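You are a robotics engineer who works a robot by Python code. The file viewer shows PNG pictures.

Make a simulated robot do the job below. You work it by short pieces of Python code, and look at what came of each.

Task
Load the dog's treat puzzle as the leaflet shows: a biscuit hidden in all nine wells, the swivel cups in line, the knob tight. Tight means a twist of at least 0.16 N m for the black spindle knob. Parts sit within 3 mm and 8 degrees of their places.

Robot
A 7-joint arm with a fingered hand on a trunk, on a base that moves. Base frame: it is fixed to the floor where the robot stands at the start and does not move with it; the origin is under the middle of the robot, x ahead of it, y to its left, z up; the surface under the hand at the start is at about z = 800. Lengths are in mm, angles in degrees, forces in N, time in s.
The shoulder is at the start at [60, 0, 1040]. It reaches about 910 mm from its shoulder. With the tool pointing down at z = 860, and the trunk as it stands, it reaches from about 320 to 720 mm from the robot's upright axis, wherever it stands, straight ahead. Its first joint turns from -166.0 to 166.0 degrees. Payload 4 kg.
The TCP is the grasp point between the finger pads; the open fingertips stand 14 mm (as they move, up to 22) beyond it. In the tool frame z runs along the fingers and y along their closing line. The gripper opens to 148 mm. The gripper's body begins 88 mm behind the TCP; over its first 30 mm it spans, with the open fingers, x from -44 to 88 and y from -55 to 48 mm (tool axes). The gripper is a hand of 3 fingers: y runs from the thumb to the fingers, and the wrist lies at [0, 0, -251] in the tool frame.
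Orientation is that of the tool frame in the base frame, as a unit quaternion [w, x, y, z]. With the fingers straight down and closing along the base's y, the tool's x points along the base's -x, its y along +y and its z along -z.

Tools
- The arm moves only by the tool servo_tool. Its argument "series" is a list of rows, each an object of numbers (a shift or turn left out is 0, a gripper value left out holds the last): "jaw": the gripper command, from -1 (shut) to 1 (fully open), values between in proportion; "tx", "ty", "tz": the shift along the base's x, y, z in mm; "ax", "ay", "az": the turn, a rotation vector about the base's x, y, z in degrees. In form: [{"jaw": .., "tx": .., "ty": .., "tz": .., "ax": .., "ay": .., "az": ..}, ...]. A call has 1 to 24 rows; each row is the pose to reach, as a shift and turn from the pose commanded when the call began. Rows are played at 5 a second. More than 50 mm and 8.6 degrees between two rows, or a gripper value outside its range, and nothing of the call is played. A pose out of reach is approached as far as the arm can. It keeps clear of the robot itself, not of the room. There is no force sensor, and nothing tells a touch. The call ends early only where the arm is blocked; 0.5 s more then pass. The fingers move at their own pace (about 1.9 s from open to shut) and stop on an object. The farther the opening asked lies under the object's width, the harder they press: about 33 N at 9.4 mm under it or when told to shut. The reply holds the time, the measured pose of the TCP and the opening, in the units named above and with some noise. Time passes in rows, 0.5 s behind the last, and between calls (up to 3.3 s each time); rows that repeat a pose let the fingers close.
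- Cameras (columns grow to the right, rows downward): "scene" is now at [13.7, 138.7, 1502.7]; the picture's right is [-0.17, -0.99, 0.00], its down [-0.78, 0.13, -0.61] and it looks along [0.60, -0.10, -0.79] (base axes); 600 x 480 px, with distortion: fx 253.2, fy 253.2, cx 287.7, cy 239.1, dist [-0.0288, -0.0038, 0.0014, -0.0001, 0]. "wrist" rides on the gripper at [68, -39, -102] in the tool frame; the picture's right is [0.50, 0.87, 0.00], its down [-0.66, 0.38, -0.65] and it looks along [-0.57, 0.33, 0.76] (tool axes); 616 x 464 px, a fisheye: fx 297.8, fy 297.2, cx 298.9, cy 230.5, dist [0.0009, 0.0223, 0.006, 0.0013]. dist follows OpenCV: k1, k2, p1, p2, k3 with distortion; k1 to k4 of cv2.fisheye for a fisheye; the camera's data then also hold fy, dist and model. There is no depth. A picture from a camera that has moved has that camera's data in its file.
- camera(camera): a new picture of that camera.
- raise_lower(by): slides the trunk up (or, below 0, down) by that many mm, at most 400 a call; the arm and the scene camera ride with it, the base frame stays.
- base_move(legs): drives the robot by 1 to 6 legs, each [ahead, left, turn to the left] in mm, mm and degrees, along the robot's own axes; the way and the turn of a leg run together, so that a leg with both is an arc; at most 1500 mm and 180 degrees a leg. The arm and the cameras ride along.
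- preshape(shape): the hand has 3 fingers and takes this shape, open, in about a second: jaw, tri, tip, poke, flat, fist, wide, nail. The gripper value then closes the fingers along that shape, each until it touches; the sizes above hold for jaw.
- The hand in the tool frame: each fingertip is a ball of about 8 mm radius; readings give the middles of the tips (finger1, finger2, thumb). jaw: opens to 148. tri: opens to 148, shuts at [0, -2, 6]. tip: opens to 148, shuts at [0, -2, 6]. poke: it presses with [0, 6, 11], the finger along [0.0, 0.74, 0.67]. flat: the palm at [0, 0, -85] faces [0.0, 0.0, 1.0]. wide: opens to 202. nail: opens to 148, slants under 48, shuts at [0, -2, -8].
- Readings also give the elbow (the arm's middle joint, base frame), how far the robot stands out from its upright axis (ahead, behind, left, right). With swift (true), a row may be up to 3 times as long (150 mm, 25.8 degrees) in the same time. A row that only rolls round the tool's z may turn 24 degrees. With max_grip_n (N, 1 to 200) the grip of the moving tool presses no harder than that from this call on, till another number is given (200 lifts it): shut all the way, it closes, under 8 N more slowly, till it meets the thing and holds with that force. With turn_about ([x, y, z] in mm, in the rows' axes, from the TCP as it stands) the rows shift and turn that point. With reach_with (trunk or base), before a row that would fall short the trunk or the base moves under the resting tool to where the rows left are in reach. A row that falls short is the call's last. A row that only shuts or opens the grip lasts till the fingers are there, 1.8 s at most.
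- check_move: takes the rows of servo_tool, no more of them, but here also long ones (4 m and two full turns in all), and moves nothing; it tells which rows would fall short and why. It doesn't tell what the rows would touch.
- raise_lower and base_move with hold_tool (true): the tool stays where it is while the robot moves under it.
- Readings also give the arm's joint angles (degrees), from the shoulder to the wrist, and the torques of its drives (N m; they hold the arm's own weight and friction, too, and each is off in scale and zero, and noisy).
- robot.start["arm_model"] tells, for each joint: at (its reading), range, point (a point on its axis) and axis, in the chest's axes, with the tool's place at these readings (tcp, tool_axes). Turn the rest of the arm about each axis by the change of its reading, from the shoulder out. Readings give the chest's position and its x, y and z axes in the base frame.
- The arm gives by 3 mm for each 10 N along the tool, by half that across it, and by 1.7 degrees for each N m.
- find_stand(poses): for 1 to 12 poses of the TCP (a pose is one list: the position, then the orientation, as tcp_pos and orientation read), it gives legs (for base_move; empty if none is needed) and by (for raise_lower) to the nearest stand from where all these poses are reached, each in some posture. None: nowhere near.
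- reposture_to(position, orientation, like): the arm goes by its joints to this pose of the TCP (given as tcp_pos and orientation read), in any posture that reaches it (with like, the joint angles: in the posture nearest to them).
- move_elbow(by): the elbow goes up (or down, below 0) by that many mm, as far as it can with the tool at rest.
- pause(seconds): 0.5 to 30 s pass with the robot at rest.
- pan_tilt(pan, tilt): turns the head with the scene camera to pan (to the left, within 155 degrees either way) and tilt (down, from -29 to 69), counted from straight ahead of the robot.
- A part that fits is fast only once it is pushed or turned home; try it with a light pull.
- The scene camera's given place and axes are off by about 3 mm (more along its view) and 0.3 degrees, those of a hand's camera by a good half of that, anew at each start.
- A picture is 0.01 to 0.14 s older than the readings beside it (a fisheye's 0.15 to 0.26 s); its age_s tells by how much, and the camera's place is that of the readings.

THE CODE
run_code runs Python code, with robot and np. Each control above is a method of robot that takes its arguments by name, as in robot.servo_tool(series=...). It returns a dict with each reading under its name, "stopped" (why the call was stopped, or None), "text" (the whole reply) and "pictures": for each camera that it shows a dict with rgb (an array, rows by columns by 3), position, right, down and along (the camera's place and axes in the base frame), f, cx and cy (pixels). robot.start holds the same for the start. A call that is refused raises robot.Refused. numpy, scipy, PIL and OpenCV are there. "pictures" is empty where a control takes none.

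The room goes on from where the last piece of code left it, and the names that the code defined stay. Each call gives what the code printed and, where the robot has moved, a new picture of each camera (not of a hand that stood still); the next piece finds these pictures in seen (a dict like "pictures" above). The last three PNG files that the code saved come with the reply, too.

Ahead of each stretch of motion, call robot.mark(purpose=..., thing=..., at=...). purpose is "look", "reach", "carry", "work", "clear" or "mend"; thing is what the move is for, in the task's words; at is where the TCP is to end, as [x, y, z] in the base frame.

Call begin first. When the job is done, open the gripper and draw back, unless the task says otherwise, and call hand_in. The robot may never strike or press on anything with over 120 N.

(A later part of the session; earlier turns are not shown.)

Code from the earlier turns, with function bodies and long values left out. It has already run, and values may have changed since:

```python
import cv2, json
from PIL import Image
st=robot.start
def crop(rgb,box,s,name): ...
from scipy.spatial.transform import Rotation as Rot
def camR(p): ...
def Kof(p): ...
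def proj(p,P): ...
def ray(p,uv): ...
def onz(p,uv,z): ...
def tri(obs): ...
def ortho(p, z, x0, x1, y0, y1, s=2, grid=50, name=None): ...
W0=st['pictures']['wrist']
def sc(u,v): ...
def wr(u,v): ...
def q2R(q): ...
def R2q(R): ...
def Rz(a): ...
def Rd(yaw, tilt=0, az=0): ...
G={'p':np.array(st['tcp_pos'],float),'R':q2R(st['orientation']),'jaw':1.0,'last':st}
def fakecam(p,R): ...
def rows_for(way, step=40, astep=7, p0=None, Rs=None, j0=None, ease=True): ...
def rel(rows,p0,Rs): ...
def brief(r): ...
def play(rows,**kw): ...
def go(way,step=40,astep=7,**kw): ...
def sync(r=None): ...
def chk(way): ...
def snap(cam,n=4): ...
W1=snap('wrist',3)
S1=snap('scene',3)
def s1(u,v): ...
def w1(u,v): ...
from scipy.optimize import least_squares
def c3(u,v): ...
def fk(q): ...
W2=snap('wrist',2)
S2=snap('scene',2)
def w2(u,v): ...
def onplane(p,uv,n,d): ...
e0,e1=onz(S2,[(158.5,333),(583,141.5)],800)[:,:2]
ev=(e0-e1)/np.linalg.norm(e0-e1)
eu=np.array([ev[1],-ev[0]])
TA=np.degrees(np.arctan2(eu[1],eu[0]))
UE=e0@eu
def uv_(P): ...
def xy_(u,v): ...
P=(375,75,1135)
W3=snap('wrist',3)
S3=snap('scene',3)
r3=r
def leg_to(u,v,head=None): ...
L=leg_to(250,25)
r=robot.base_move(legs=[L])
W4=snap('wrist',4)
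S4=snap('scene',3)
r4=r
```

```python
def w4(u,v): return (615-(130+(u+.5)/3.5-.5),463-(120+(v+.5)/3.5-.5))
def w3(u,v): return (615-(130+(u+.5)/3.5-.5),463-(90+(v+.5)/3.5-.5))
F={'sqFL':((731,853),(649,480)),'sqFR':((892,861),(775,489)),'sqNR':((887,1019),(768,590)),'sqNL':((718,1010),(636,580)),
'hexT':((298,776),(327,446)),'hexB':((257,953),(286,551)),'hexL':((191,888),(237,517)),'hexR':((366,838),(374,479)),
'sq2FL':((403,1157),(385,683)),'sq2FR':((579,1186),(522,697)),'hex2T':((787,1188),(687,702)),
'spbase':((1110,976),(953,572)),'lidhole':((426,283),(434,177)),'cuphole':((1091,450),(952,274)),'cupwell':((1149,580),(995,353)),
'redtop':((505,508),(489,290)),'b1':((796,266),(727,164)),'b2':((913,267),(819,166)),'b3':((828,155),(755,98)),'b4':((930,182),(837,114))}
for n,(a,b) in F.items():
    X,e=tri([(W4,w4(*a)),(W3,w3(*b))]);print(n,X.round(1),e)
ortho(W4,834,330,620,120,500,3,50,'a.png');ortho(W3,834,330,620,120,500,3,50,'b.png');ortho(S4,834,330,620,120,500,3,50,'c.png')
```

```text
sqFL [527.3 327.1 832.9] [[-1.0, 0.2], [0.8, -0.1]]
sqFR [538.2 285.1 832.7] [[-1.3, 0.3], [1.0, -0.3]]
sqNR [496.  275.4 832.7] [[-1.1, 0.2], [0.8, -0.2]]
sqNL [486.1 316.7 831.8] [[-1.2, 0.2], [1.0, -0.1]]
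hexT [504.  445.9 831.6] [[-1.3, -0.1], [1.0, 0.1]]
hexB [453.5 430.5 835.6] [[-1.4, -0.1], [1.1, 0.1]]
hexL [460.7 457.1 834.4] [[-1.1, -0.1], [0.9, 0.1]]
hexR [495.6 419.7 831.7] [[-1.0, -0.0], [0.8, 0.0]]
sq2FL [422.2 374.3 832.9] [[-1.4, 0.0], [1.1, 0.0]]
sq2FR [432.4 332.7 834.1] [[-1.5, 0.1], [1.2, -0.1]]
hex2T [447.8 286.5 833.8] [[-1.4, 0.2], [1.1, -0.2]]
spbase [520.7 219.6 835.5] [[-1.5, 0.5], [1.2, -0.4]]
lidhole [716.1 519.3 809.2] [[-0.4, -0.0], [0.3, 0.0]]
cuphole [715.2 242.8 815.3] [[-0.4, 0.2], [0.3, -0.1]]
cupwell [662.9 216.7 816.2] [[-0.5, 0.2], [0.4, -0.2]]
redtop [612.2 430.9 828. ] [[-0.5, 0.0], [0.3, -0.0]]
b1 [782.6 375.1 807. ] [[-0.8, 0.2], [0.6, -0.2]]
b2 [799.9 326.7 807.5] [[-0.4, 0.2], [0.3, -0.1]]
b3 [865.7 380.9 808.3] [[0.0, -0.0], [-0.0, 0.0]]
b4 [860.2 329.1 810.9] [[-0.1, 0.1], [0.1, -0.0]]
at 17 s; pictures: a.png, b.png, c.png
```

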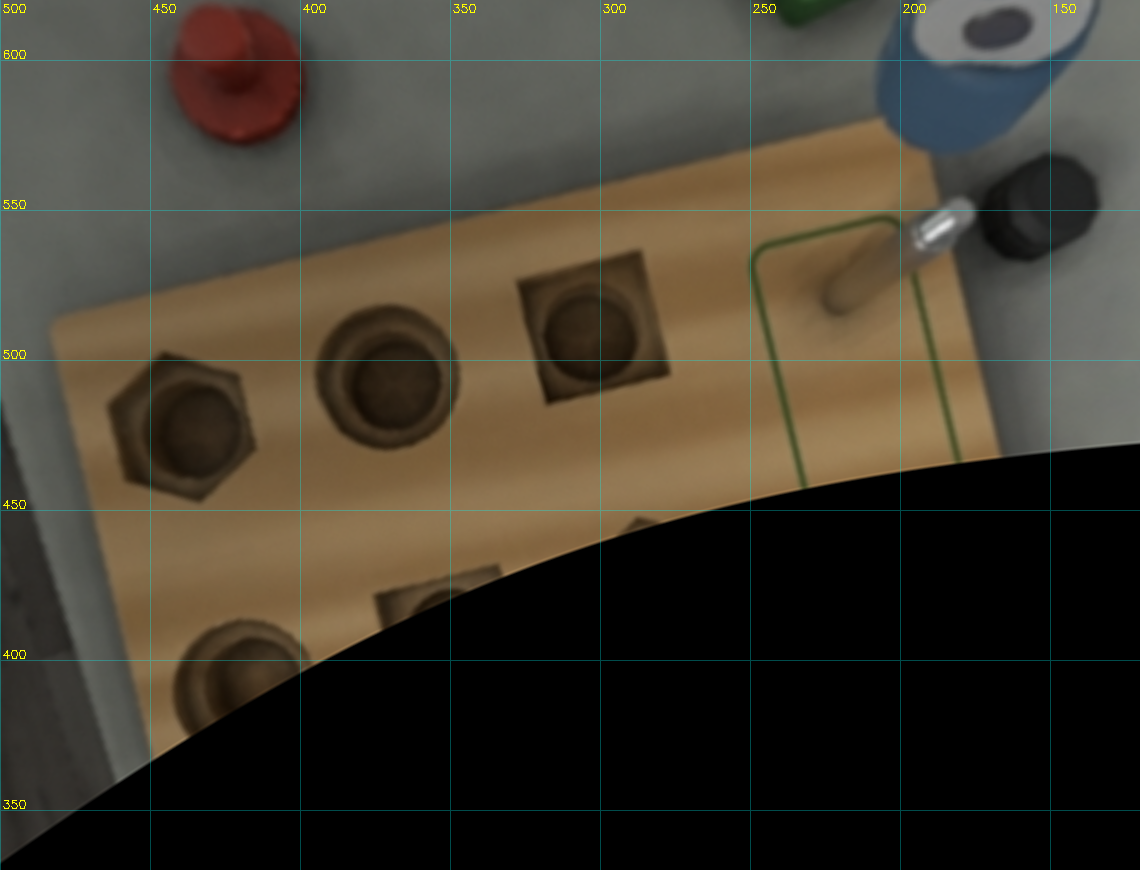

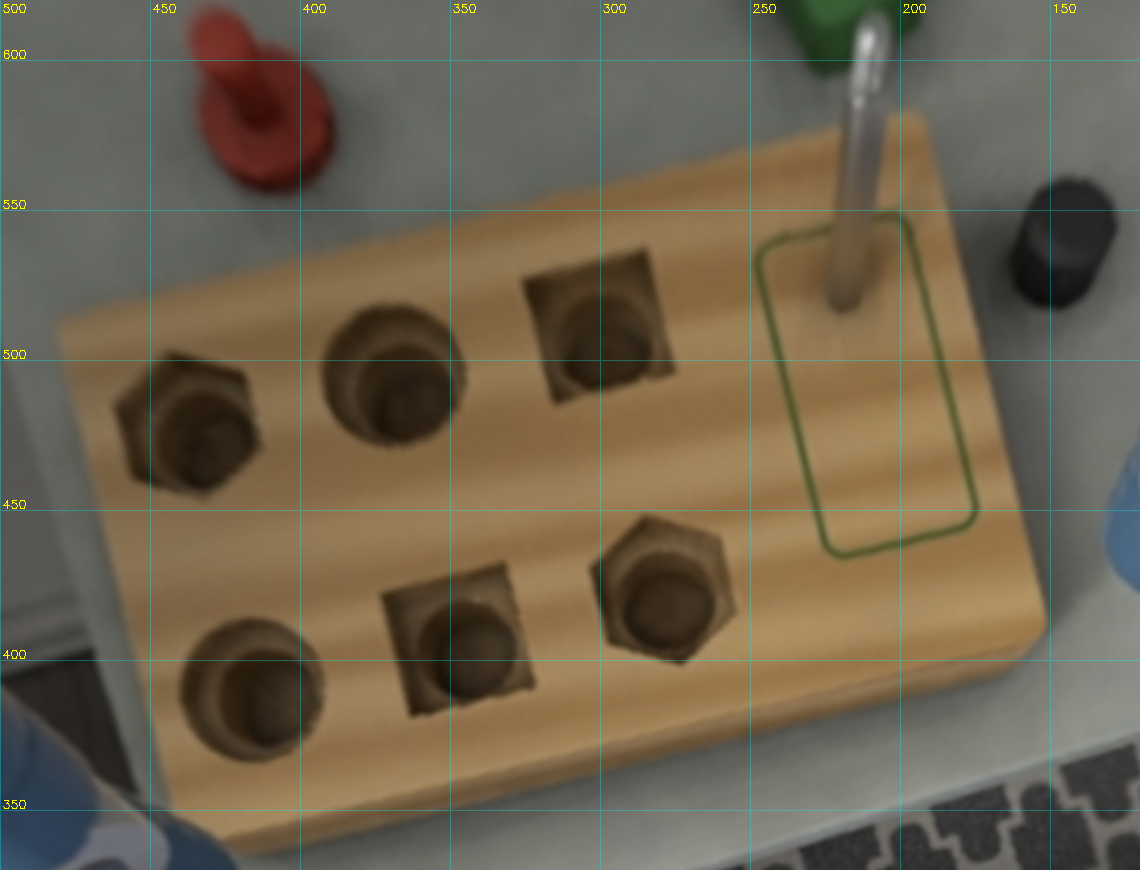

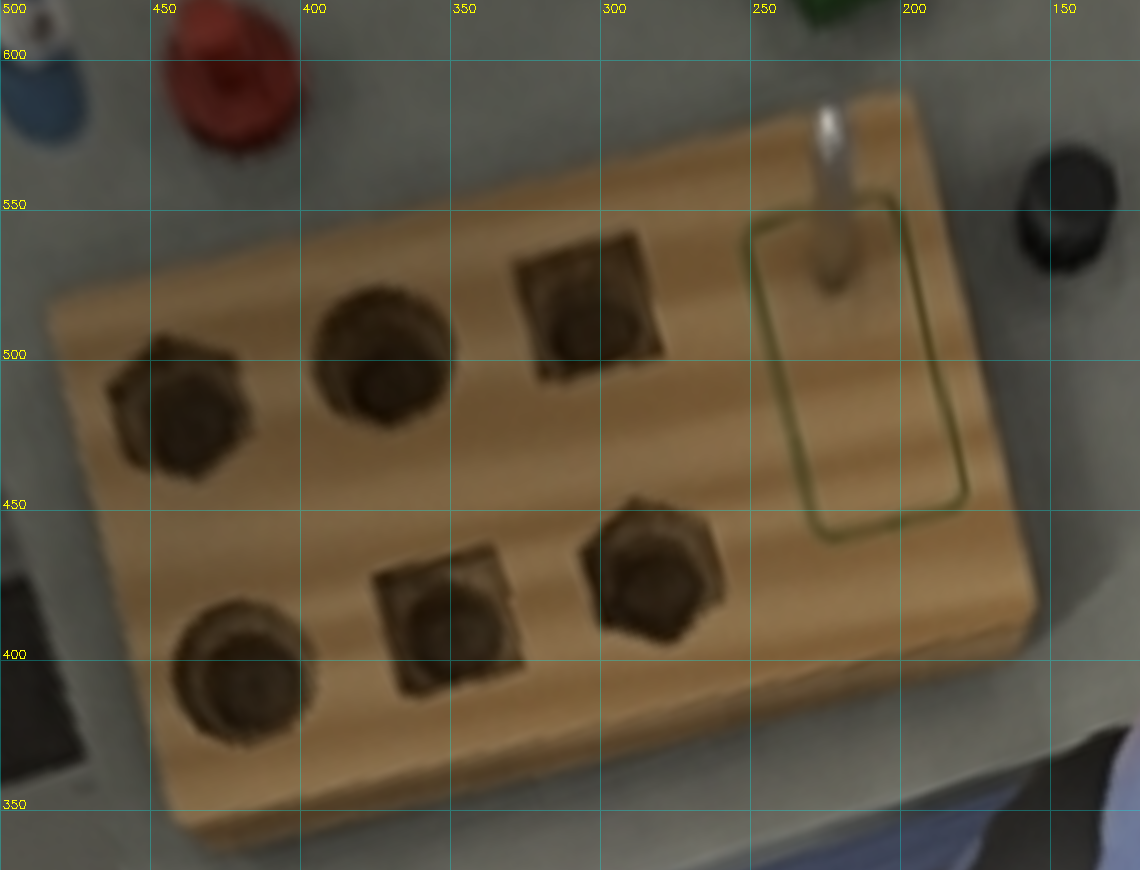

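```python
from scipy.ndimage import map_coordinates, gaussian_filter
def adj(p,d):
    # shift (camera axes, mm) and turn (camera axes, deg)
    c=dict(p);R=camR(p);c['position']=np.array(p['position'])+R@np.array(d[:3]);C=R@Rot.from_rotvec(np.radians(d[3:6])).as_matrix();c['right'],c['down'],c['along']=C.T;return c
def circ(cx,cy,r,n=36):
    a=np.linspace(0,2*np.pi,n,endpoint=False);N=np.c_[np.cos(a),np.sin(a)];return np.array([cx,cy])+r*N,N
def poly(cx,cy,ap,k,a0,m=6,f=0.75):
    P=[];N=[];h=ap*np.tan(np.pi/k)
    for i in range(k):
        a=np.radians(a0)+2*np.pi*i/k;n=np.array([np.cos(a),np.sin(a)]);t=np.array([-n[1],n[0]])
        for s in np.linspace(-f,f,m):P.append(np.array([cx,cy])+n*ap+t*h*s);N.append(n)
    return np.array(P),np.array(N)
def rect(cx,cy,hx,hy,mx=12,my=6,cr=6):
    P=[];N=[]
    for s in(1,-1):
        for t in np.linspace(-hx+cr,hx-cr,mx):P.append((cx+t,cy+s*hy));N.append((0,s))
        for t in np.linspace(-hy+cr,hy-cr,my):P.append((cx+s*hx,cy+t));N.append((s,0))
    return np.array(P,float),np.array(N,float)
def place2(P,N,x,y,z,yaw):
    a=np.radians(yaw);M=np.array([[np.cos(a),-np.sin(a)],[np.sin(a),np.cos(a)]])
    return np.c_[P@M.T+[x,y],np.full(len(P),z)],np.c_[N@M.T,np.zeros(len(P))]
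def board_model(b):
    x,y,z,yaw,pu,pv,rc,hs,ah,ou,ov,ohx,ohy=b[:13]
    L=[poly(pu/2,pv,ah,6,30,5),circ(pu/2,0,rc),poly(pu/2,-pv,hs,4,0,8),circ(-pu/2,pv,rc),poly(-pu/2,0,hs,4,0,8),poly(-pu/2,-pv,ah,6,30,5),rect(ou,ov,ohx,ohy,20,8,8)]
    kind=np.concatenate([np.full(len(l[0]),1 if i==6 else 0) for i,l in enumerate(L)])
    P,N=place2(np.vstack([l[0] for l in L]),np.vstack([l[1] for l in L]),x,y,z,yaw)
    return P,N,kind
def imnorm(p,P,N):
    a=proj(p,P);T=np.cross(N,[0,0,1.]);t=proj(p,P+0.3*T)-a;n=np.c_[t[:,1],-t[:,0]];n/=np.linalg.norm(n,axis=1)[:,None]+1e-12
    n*=np.sign(((proj(p,P+0.3*N)-a)*n).sum(1))[:,None];return a,n
def search(img,a,n,kind,w=4,thr=3):
    # kind 0: brighter outward, 1: dark line, 2: darker outward, 3: either
    s=np.arange(-w-1.5,w+1.51,0.25);xy=a[:,None,:]+n[:,None,:]*s[None,:,None];t=np.c_[-n[:,1],n[:,0]]
    v=sum(map_coordinates(img,[xy[...,1]+k*t[:,1:2],xy[...,0]+k*t[:,0:1]],order=3,mode='nearest') for k in(-0.8,0,0.8))/3
    g=(v[:,8:-4]-v[:,4:-8]);l=(v[:,12:]+v[:,:-12]-2*v[:,6:-6])/2;ss=s[6:-6]
    kind=np.broadcast_to(kind,(len(a),))[:,None]
    sc_=np.where(kind==0,g,np.where(kind==1,l,np.where(kind==2,-g,np.abs(g))))
    i=sc_.argmax(1);ok=(i>0)&(i<len(ss)-1);i=np.clip(i,1,len(ss)-2);k=np.arange(len(a))
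    y0,y1,y2=sc_[k,i-1],sc_[k,i],sc_[k,i+1];o=ss[i]+0.25*0.5*(y0-y2)/np.minimum(y0-2*y1+y2,-1e-6)
    ok&=(y1>thr)&(a[:,0]>4)&(a[:,1]>4)&(a[:,0]<img.shape[1]-5)&(a[:,1]<img.shape[0]-5)
    return a+n*o[:,None],ok
def woodok(p,a,n,d=4):
    q=a+n*d;c=np.stack([map_coordinates(p['rgb'][...,k].astype(float),[q[:,1],q[:,0]],order=1) for k in range(3)],1)
    return (c[:,0]>c[:,2]*1.35)&(c[:,0]>c[:,1]*1.08)&(c[:,0]<c[:,1]*1.7)&(c[:,0]>60)
def overlay(p,sets,name,pad=25,s=None,box=None):
    A=np.vstack([proj(p,P) for P,c in sets]);H,Wd=p['rgb'].shape[:2]
    if box is None: box=(int(max(0,A[:,0].min()-pad)),int(max(0,A[:,1].min()-pad)),int(min(Wd,A[:,0].max()+pad)),int(min(H,A[:,1].max()+pad)))
    x0,y0,x1,y1=box;s=s or max(1,int(min(1200/(x1-x0),1000/(y1-y0),10)))
    im=cv2.resize(p['rgb'][y0:y1,x0:x1],None,fx=s,fy=s,interpolation=cv2.INTER_CUBIC)
    im=np.clip(255*(im/255.)**0.8,0,255).astype(np.uint8)
    for P,c in sets:
        for u,v in proj(p,P):
            if abs(u)<3000 and abs(v)<3000: cv2.circle(im,(int(round((u-x0+.5)*s-.5)),int(round((v-y0+.5)*s-.5))),1,c,-1)
    if name: Image.fromarray(im).save(name)
    return im
b=np.array([450.7,358.8,834,13.6,90.5,70.5,24,21.3,22.7,4,-150.5,52,25.5])
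views=[W0,W3,W4,S1,S3,S4];isw=[1,1,1,0,0,0]
def unpack(x): return x[:13],x[13:19],x[19:25],x[25:].reshape(-1,6)
def cams(x):
    b,mw,ms,dd=unpack(x);return [adj(p,(mw if w else ms)+d) for p,w,d in zip(views,isw,dd)]
x=np.r_[b,np.zeros(12+6*len(views))]
for it,w in enumerate((5,3,2,1.5)):
    P,N,kind=board_model(x);obs=[]
    for c in cams(x):
        a,n=imnorm(c,P,N);e,ok=search(c['rgb'][...,0].astype(float),a,n,kind,w,2.5);ok&=woodok(c,e,n,3);obs.append((e,n,ok))
    def res(x):
        P,N,kind=board_model(x);b,mw,ms,dd=unpack(x)
        r=[(((proj(c,P)-e)*n).sum(1))[ok]/0.5 for c,(e,n,ok) in zip(cams(x),obs)]
        r=[np.sign(q)*np.sqrt(2*np.log1p(q*q/2)) for q in r]
        return np.concatenate(r+[mw/[1.5,1.5,2,.17,.17,.17],ms/[3,3,5,.3,.3,.3],(dd/[.6,.6,.6,.08,.08,.08]).ravel()])
    x=least_squares(res,x,x_scale=1.0).x
b,mw,ms,dd=unpack(x);np.set_printoptions(suppress=True,linewidth=160,precision=2)
print(b,mw,ms,dd,sep='\n');P,N,kind=board_model(x)
for c,(e,n,ok) in zip(cams(x),obs):print(ok.sum(),np.std((((proj(c,P)-e)*n).sum(1))[ok]))
cs=cams(x);overlay(cs[1],[(P,(0,255,255))],'a.png');overlay(cs[5],[(P,(0,255,255))],'b.png')
```

```text
[ 451.57  358.48  835.74   13.83   90.06   70.06   23.79   21.36   22.25    4.69 -151.31   53.31   25.8 ]
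[-0.38  1.01  1.04 -0.04  0.08 -0.15]
[ 1.91  2.84 -3.11 -0.12 -0.07  0.07]
[[ 0.27  0.42 -0.07 -0.06  0.06 -0.01]
 [ 0.47  0.28  0.37 -0.   -0.01  0.06]
 [-0.8  -0.54 -0.2   0.05 -0.04 -0.09]
 [ 0.07  0.01 -0.27 -0.01 -0.01  0.01]
 [ 0.07  0.15 -0.13 -0.01  0.02 -0.  ]
 [-0.07 -0.04  0.35  0.01 -0.02 -0.  ]]
251 0.23813587787095641
249 0.19193010350848763
161 0.18238142270514757
251 0.15353516756592617
224 0.15367113181448247
250 0.18868405120659892
at 17 s; pictures: a.png, b.png
```

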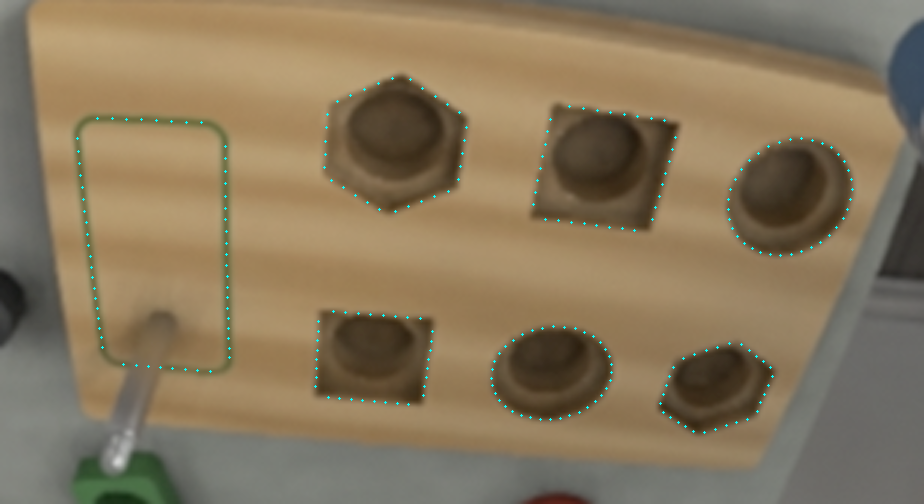

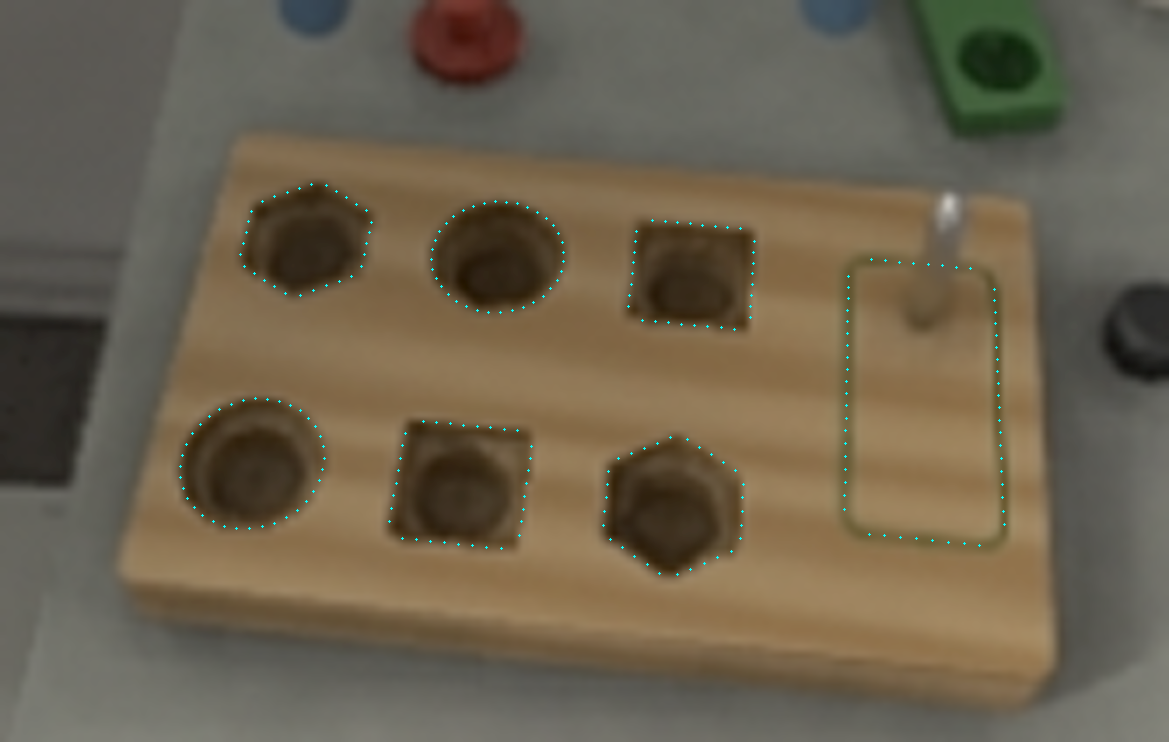

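```python
B=b.copy();MW=mw.copy();MS=ms.copy();xfit=x.copy()
W0a,W3a,W4a,S1a,S3a,S4a=cs
W1a=adj(W1,MW);S2a=adj(S2,MS)
def bxy(u,v):
    a=np.radians(B[3]);return B[:2]+u*np.array([np.cos(a),np.sin(a)])+v*np.array([-np.sin(a),np.cos(a)])
WELL={'hexF':bxy(45,70),'rndF':bxy(45,0),'sqF':bxy(45,-70),'rndN':bxy(-45,70),'sqN':bxy(-45,0),'hexN':bxy(-45,-70)}
def sil(p,P2,N2,x,y,z0,z1,yaw):
    P,N=place2(P2,N2,x,y,z1,yaw);f=((np.array(p['position'])-P)*N).sum(1)>0;P[f,2]=z0;return P,N
def redness(p): c=p['rgb'].astype(float);return c[...,0]-c[...,2]
bi=[(658,300),(645,236),(796,266),(913,267),(735,200),(930,182),(828,155),(745,133),(673,142)]
BI=np.array([onz(W4a,w4(*q),811)[0,:2] for q in bi])
vs=[W4a,W3a,S1a,S2a,W0a,S4a,W1a]
x=np.r_[13,802,811,BI.ravel()]
def bm(x,c):
    o=[sil(c,*circ(0,0,x[0],24),x[3+2*i],x[4+2*i],x[1],x[2],0) for i in range(9)]
    return np.vstack([a for a,_ in o]),np.vstack([a for _,a in o])
for w in(2.5,1.5,1.2):
    obs=[]
    for c in vs:
        P,N=bm(x,c);a,n=imnorm(c,P,N);e,ok=search(redness(c),a,n,2,w,6);obs.append((e,n,ok))
    def res(x):
        r=np.concatenate([(((proj(c,bm(x,c)[0])-e)*n).sum(1))[ok]/0.4 for c,(e,n,ok) in zip(vs,obs)]);return np.sign(r)*np.sqrt(2*np.log1p(r*r/2))
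    x=least_squares(res,x).x
print(x[:3]);BI=x[3:].reshape(9,2);print(BI)
for c,(e,n,ok) in zip(vs,obs):print(ok.sum(),np.std((((proj(c,bm(x,c)[0])-e)*n).sum(1))[ok]))
overlay(W4a,[(bm(x,W4a)[0],(0,255,255))],'a.png');ortho(W4a,810,690,930,270,500,4,20,'b.png');crop(W1['rgb'],(500,110,616,200),10,'c.png')
```

```text
[ 11.43 810.52 814.1 ]
[[736.08 422.2 ]
 [771.97 441.42]
 [775.79 374.29]
 [794.11 326.71]
 [809.   411.05]
 [858.23 329.85]
 [860.42 380.49]
 [862.14 421.87]
 [844.39 452.99]]
186 0.3643171179812176
103 0.3137904696622203
216 0.16617850789497335
216 0.21271383904520424
186 0.34929253090046913
83 0.2557687545340077
149 0.3517717765624988
at 17 s; pictures: a.png, b.png, c.png
```

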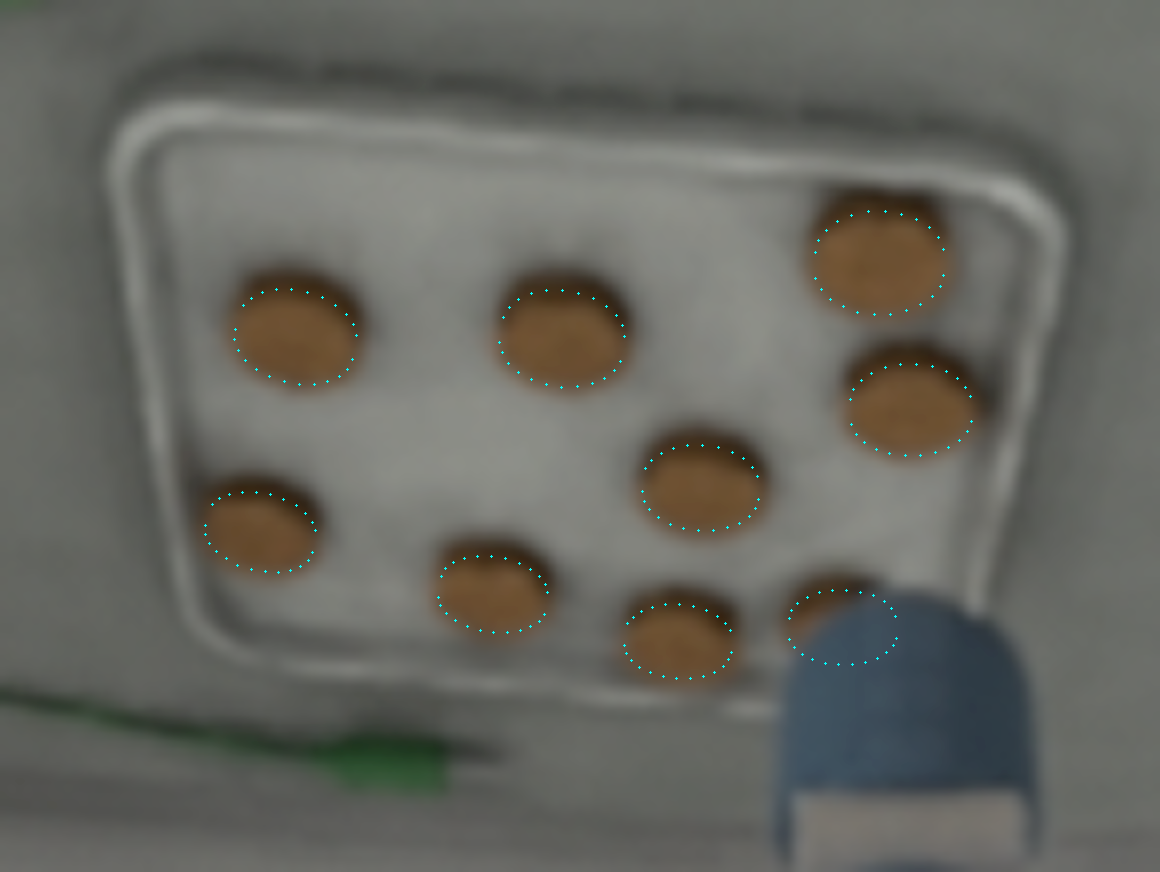

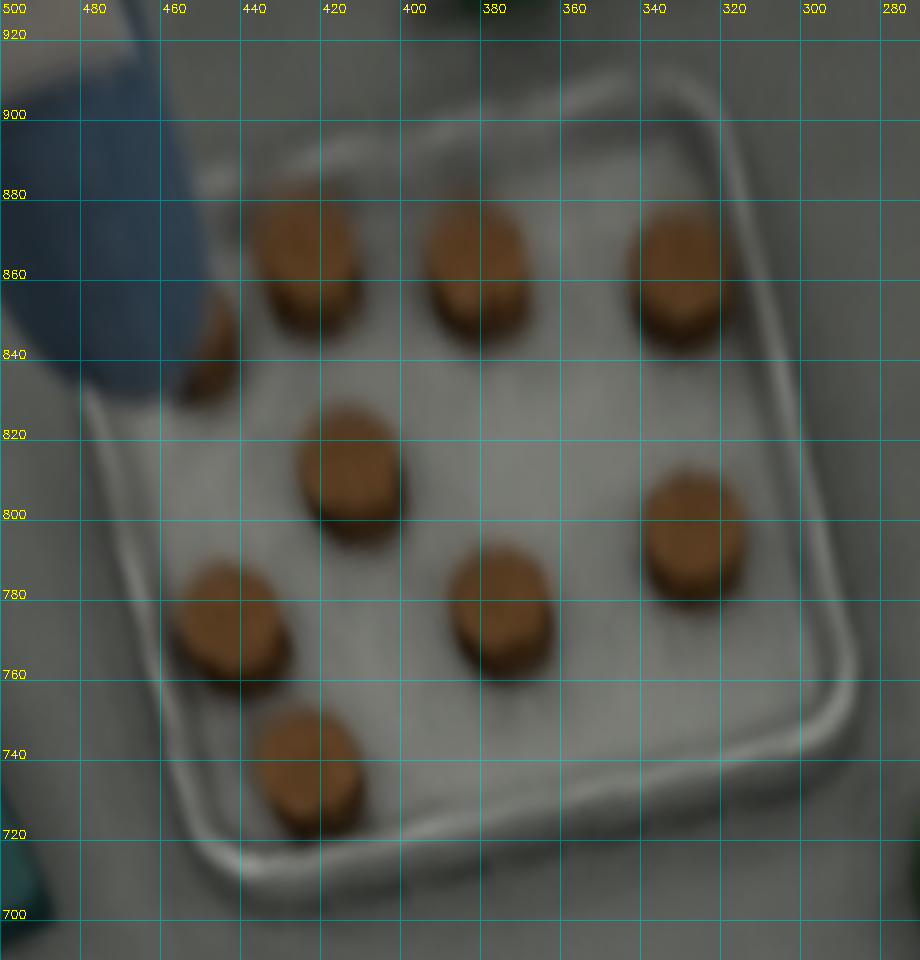

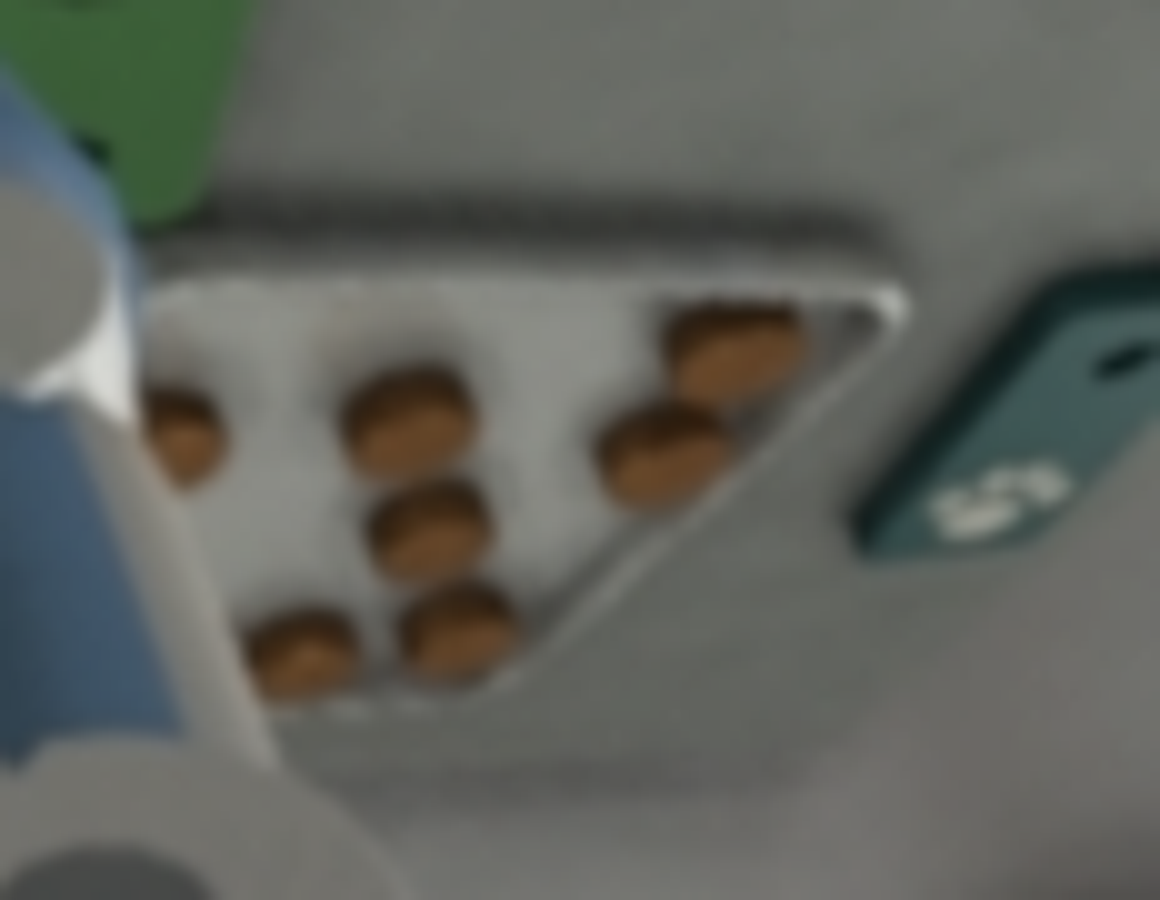

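```python
def J(w): return w/74.-1
P=[*BI[2],885]
robot.mark(purpose='reach',thing='biscuit',at=[*BI[2],820])
r=go([((700,366,935),Rd(-10),J(70)),(P,Rd(-10),J(37))],step=36)
print(r['fingertips'],r['elbow'],r['chest position'])
W5=snap('wrist',4);S5=snap('scene',3);r5=r
crop(np.ascontiguousarray(W5['rgb'][::-1,::-1]),(0,0,616,464),2.2,'a.png')
ortho(adj(W5,MW),812,690,930,270,500,4,20,'b.png')
```

```text
t 19.5 tcp [776.7, 374.8, 889.9] err [0.9 0.5 4.9] rot err [-0.1  0.  -0.2] w 43.2 stopped None 
   q [-11.5, 37.4, -26.0, 65.3, 15.5, 80.7, -62.5] tq [-0.24, -18.45, -2.58, -4.28, -0.02, 0.07, 0.03]
[[23.1, 14.3, 5.2], [-23.2, 13.7, 5.8], [-0.1, -30.3, 4.3]] [467.7, 269.6, 1152.2] [233.2, 98.7, 911.5]
at 20 s; pictures: scene, wrist, a.png, b.png
```

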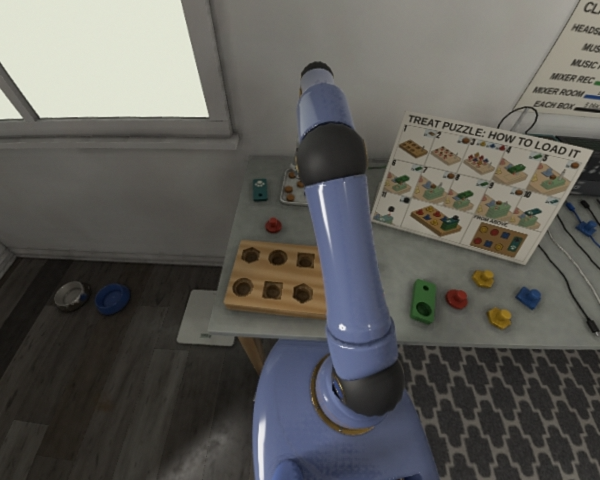

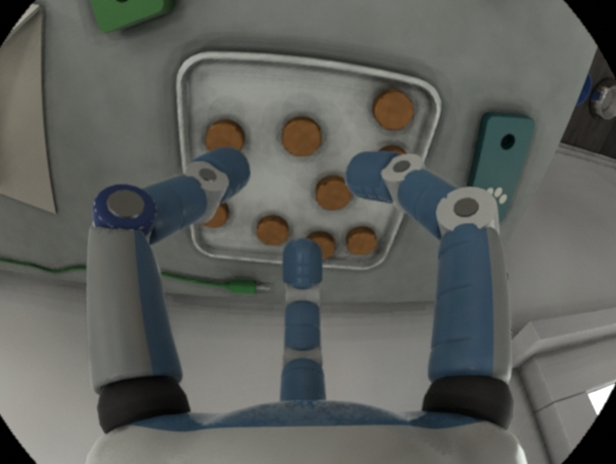

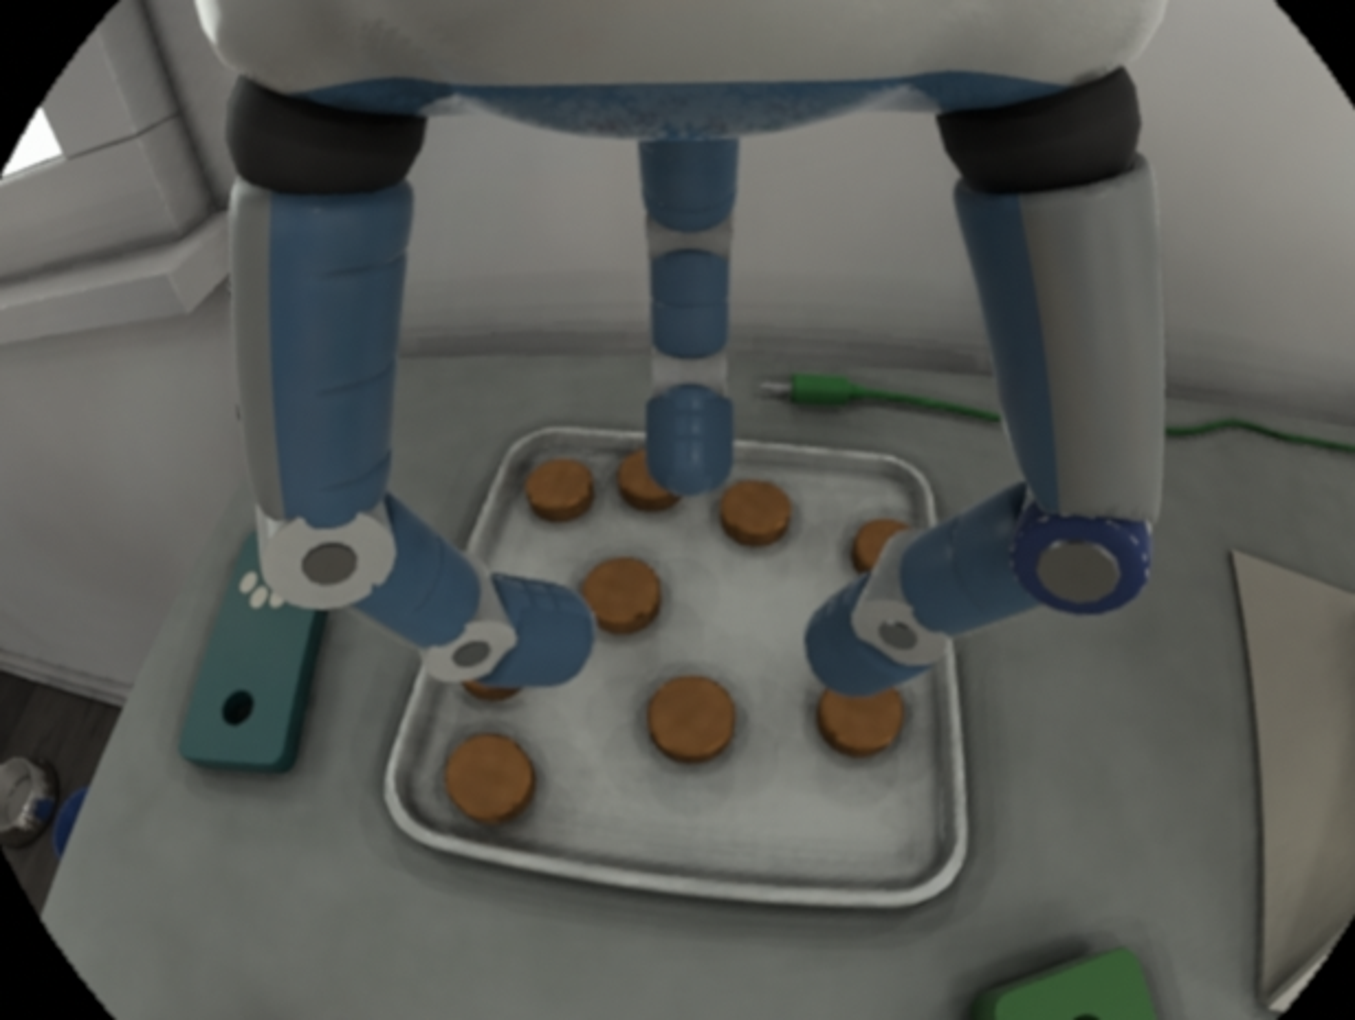

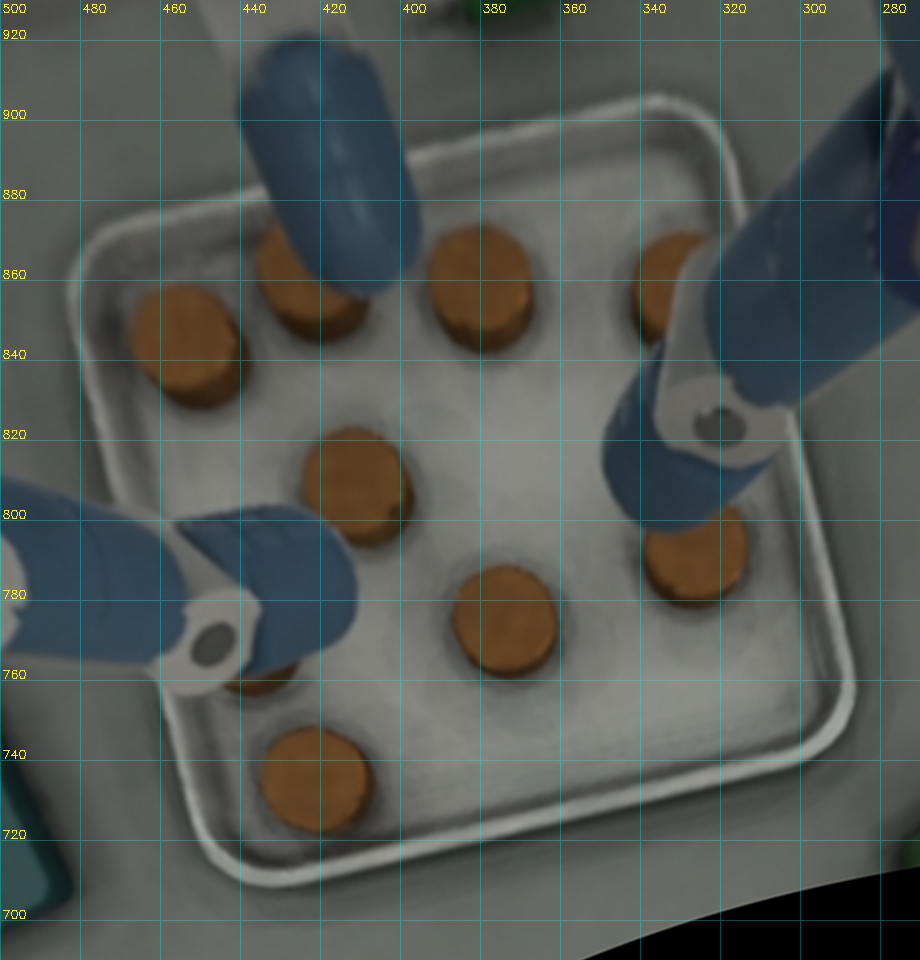

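```python
import re
def cmd_tips(d=(0,0,0)):
    t=robot.check_move(series=[dict(tx=d[0],ty=d[1],tz=d[2])])['text']
    return np.array(json.loads(re.search(r'base frame\): (\[\[.*?\]\])',t).group(1)))
tp=np.mean([cmd_tips((s,s,s))-s for s in np.arange(0,1,0.2)],0)
print(tp,'\n cmd pos',(tp-G['R'].apply(np.array(r['fingertips']))).mean(0),G['p'])
TC=adj(fakecam([0,0,0],Rot.identity()),np.zeros(6))
def toolcam(p,r):
    R=q2R(r['orientation']).as_matrix();c=dict(p);c['position']=R.T@(p['position']-np.array(r['tcp_pos']));c['right'],c['down'],c['along']=(R.T@camR(p)).T;return c
for p_,r_ in((W0,st),(W3,r3),(W4,r4),(W5,r5)):print(toolcam(p_,r_)['position'])
TC=adj(toolcam(W5,r5),MW);TC['position']=np.array([68,-39,-102.])+camR(TC)@MW[:3]
n=np.array([np.sin(np.radians(30)),-np.cos(np.radians(30)),0]);e=np.array([np.cos(np.radians(30)),np.sin(np.radians(30)),0])
for nm,q,off in(('distal joint',(401.5,166.5),8),('mid joint',(466,207),10),('tip',(366,175),0)):
    X=onplane(TC,[q],n,off)[0];print(nm,X@e,X[2])
overlay(TC,[(np.array(r['fingertips']),(255,0,0)),(np.vstack([np.array(t)+8*np.cross(a,(np.array(t)-TC['position'])/np.linalg.norm(np.array(t)-TC['position']))/np.linalg.norm(np.cross(a,(np.array(t)-TC['position'])/np.linalg.norm(np.array(t)-TC['position']))) for t in r['fingertips'] for a in np.random.randn(40,3)]),(255,255,0))],'a.png',pad=60)
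W5a=adj(W5,MW)
def gray(p): return p['rgb'].astype(float).mean(2)
def blue(p): return p['rgb'][...,2].astype(float)
def notfinger(p,e,n,d=3):
    ok=np.ones(len(e),bool)
    for s in(-d,d):
        q=e+n*s;c=np.stack([map_coordinates(p['rgb'][...,k].astype(float),[q[:,1],q[:,0]],order=1) for k in range(3)],1);ok&=~(c[:,2]>c[:,0]*1.15+3)
    return ok
vs=[W5a,W4a,W3a,W1a,W0a,S2a]
x=np.r_[12.7,802,812,BI.ravel(),np.zeros(3)]
def cam_(x,i): return adj(vs[i],np.r_[x[-3:],0,0,0]) if i==0 else vs[i]
for w in(3,2,1.5):
    obs=[]
    for i in range(len(vs)):
        c=cam_(x,i);P,N=bm(x,c);a,n=imnorm(c,P,N);e,ok=search(blue(c),a,n,0,w,5);ok&=notfinger(c,e,n);obs.append((e,n,ok))
    def res(x):
        r=np.concatenate([(((proj(cam_(x,i),bm(x,vs[i])[0])-e)*n).sum(1))[ok]/0.4 for i,(e,n,ok) in enumerate(obs)]);return np.r_[np.sign(r)*np.sqrt(2*np.log1p(r*r/2)),x[-3:]/0.3]
    x=least_squares(res,x).x
print(x[:3],x[-3:]);BI=x[3:21].reshape(9,2);print(BI)
overlay(cam_(x,0),[(bm(x,W5a)[0],(0,255,255))],'b.png')
```

```text
[[757.8 389.4 885.2]
 [799.  382.2 885. ]
 [771.2 345.4 885. ]] 
 cmd pos [776.07 373.1  890.17] [775.79 374.29 885.  ]
[  67.5   -41.   -102.28]
[  67.58  -40.93 -103.92]
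[  67.71  -39.02 -103.92]
[  68.2   -41.15 -102.03]
distal joint 45.821425400236684 -13.348849491804643
mid joint 55.81191782528074 -45.73195465576945
tip 32.11872815991127 3.5304810727710247
[ 12.89 805.97 813.73] [0.4  0.92 0.5 ]
[[735.93 422.07]
 [771.7  440.91]
 [775.97 374.6 ]
 [794.11 326.79]
 [809.95 411.8 ]
 [858.72 329.96]
 [860.38 380.81]
 [862.55 422.97]
 [845.49 454.14]]
at 20 s; pictures: scene, wrist, a.png, b.png
```

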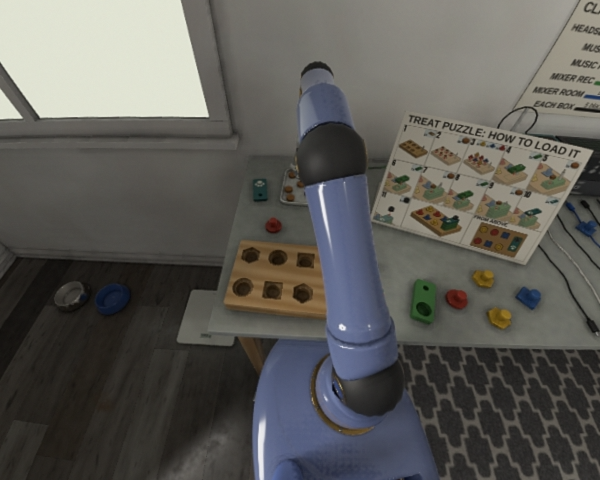

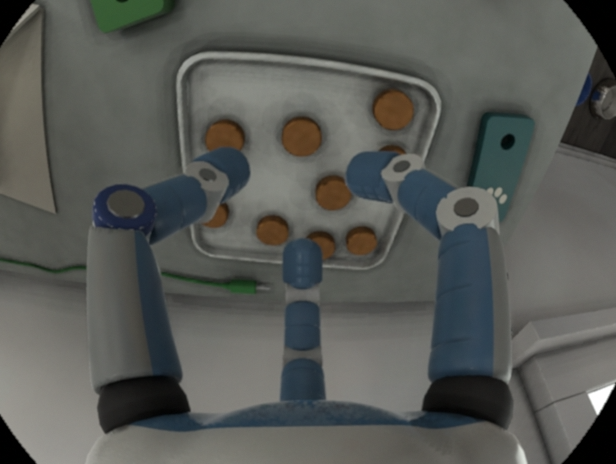

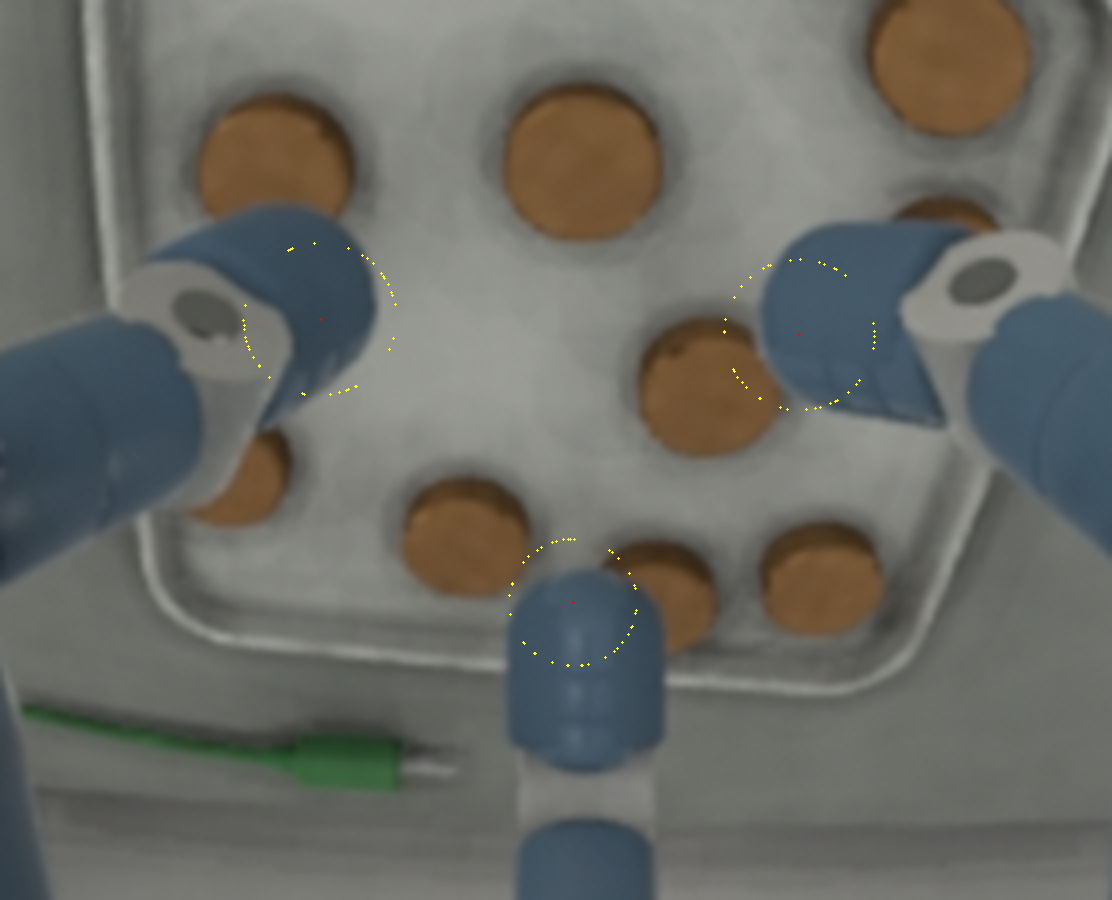

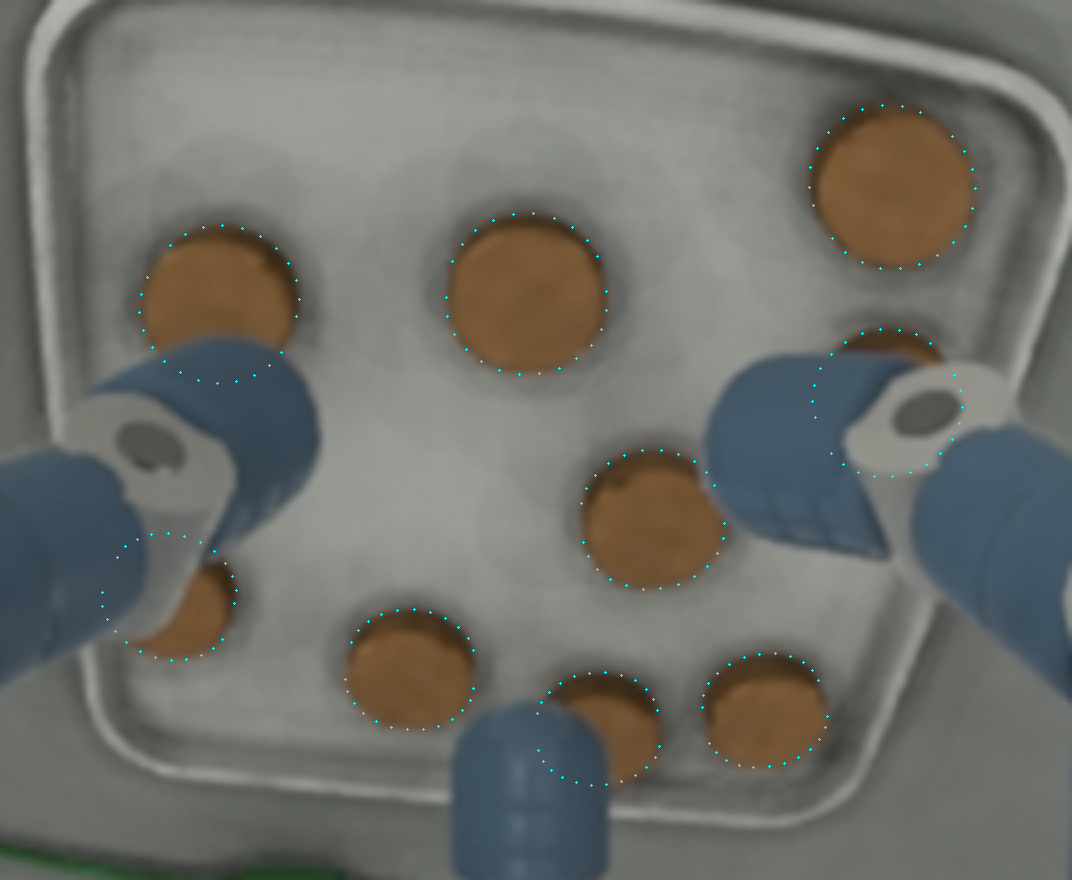

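```python
print(np.abs(seen['wrist']['rgb'].astype(float)-W5['rgb']).mean(),seen['wrist']['position'],W5['position'])
def resync(r=None):
    r=r or G['last'];G['last']=r
    tp=np.mean([cmd_tips((s,s,s))-s for s in np.arange(0,1,0.2)],0)
    G['p']=(tp-G['R'].apply(np.array(r['fingertips']))).mean(0);print('commanded',G['p'],'measured',r['tcp_pos'])
resync(r5)
W5a=cam_(x,0)
vs=[W5a,W4a,W3a,W1a,W0a]
def tm(t): return place2(*rect(0,0,t[4],t[5],14,14,18),t[0],t[1],t[2],t[3])
t=np.array([807.5,385,814,12.5,83.5,83.])
for w in(5,3,2):
    obs=[]
    for c in vs:
        P,N=tm(t);a,n=imnorm(c,P,N);e,ok=search(-gray(c),a,n,1,w,3);ok&=notfinger(c,e,n);obs.append((e,n,ok))
    def res(t):
        r=np.concatenate([(((proj(c,tm(t)[0])-e)*n).sum(1))[ok]/0.4 for c,(e,n,ok) in zip(vs,obs)]);return np.sign(r)*np.sqrt(2*np.log1p(r*r/2))
    t=least_squares(res,t).x
print(t);TR=t.copy()
inner=place2(*rect(0,0,t[4]-8,t[5]-8,14,14,12),t[0],t[1],804,t[3])[0]
overlay(W5a,[(tm(t)[0],(0,255,255)),(inner,(255,0,0))],'a.png',pad=12)
a=np.radians(t[3]);M=np.array([[np.cos(a),np.sin(a)],[-np.sin(a),np.cos(a)]])
BT=(BI-t[:2])@M.T
print(np.c_[BT,t[4]-np.abs(BT[:,0]),t[5]-np.abs(BT[:,1])])
print(np.linalg.norm(BI[:,None]-BI[None],axis=2).round())
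```

```text
1.2791717980295567 [702.3 346.6 992. ] [702.3 346.6 992. ]
commanded [776.07 373.1  890.17] measured [776.7, 374.8, 889.9]
[807.1  384.88 813.01  13.47  84.07  83.51]
[[-60.55  52.75  23.52  30.76]
 [-21.38  62.74  62.69  20.78]
 [-32.67  -2.75  51.4   80.77]
 [-26.16 -53.47  57.91  30.05]
 [  9.04  25.52  75.03  57.99]
 [ 37.41 -65.43  46.66  18.09]
 [ 50.86 -16.36  33.21  67.15]
 [ 62.79  24.13  21.28  59.39]
 [ 53.46  58.42  30.61  25.1 ]]
[[  0.  40.  62. 112.  75. 154. 131. 127. 114.]
 [ 40.   0.  66. 116.  48. 141. 107.  93.  75.]
 [ 62.  66.   0.  51.  50.  94.  85.  99. 106.]
 [112. 116.  51.   0.  86.  65.  85. 118. 137.]
 [ 75.  48.  50.  86.   0.  95.  59.  54.  55.]
 [154. 141.  94.  65.  95.   0.  51.  93. 125.]
 [131. 107.  85.  85.  59.  51.   0.  42.  75.]
 [127.  93.  99. 118.  54.  93.  42.   0.  36.]
 [114.  75. 106. 137.  55. 125.  75.  36.   0.]]
at 20 s; pictures: scene, wrist, a.png
```

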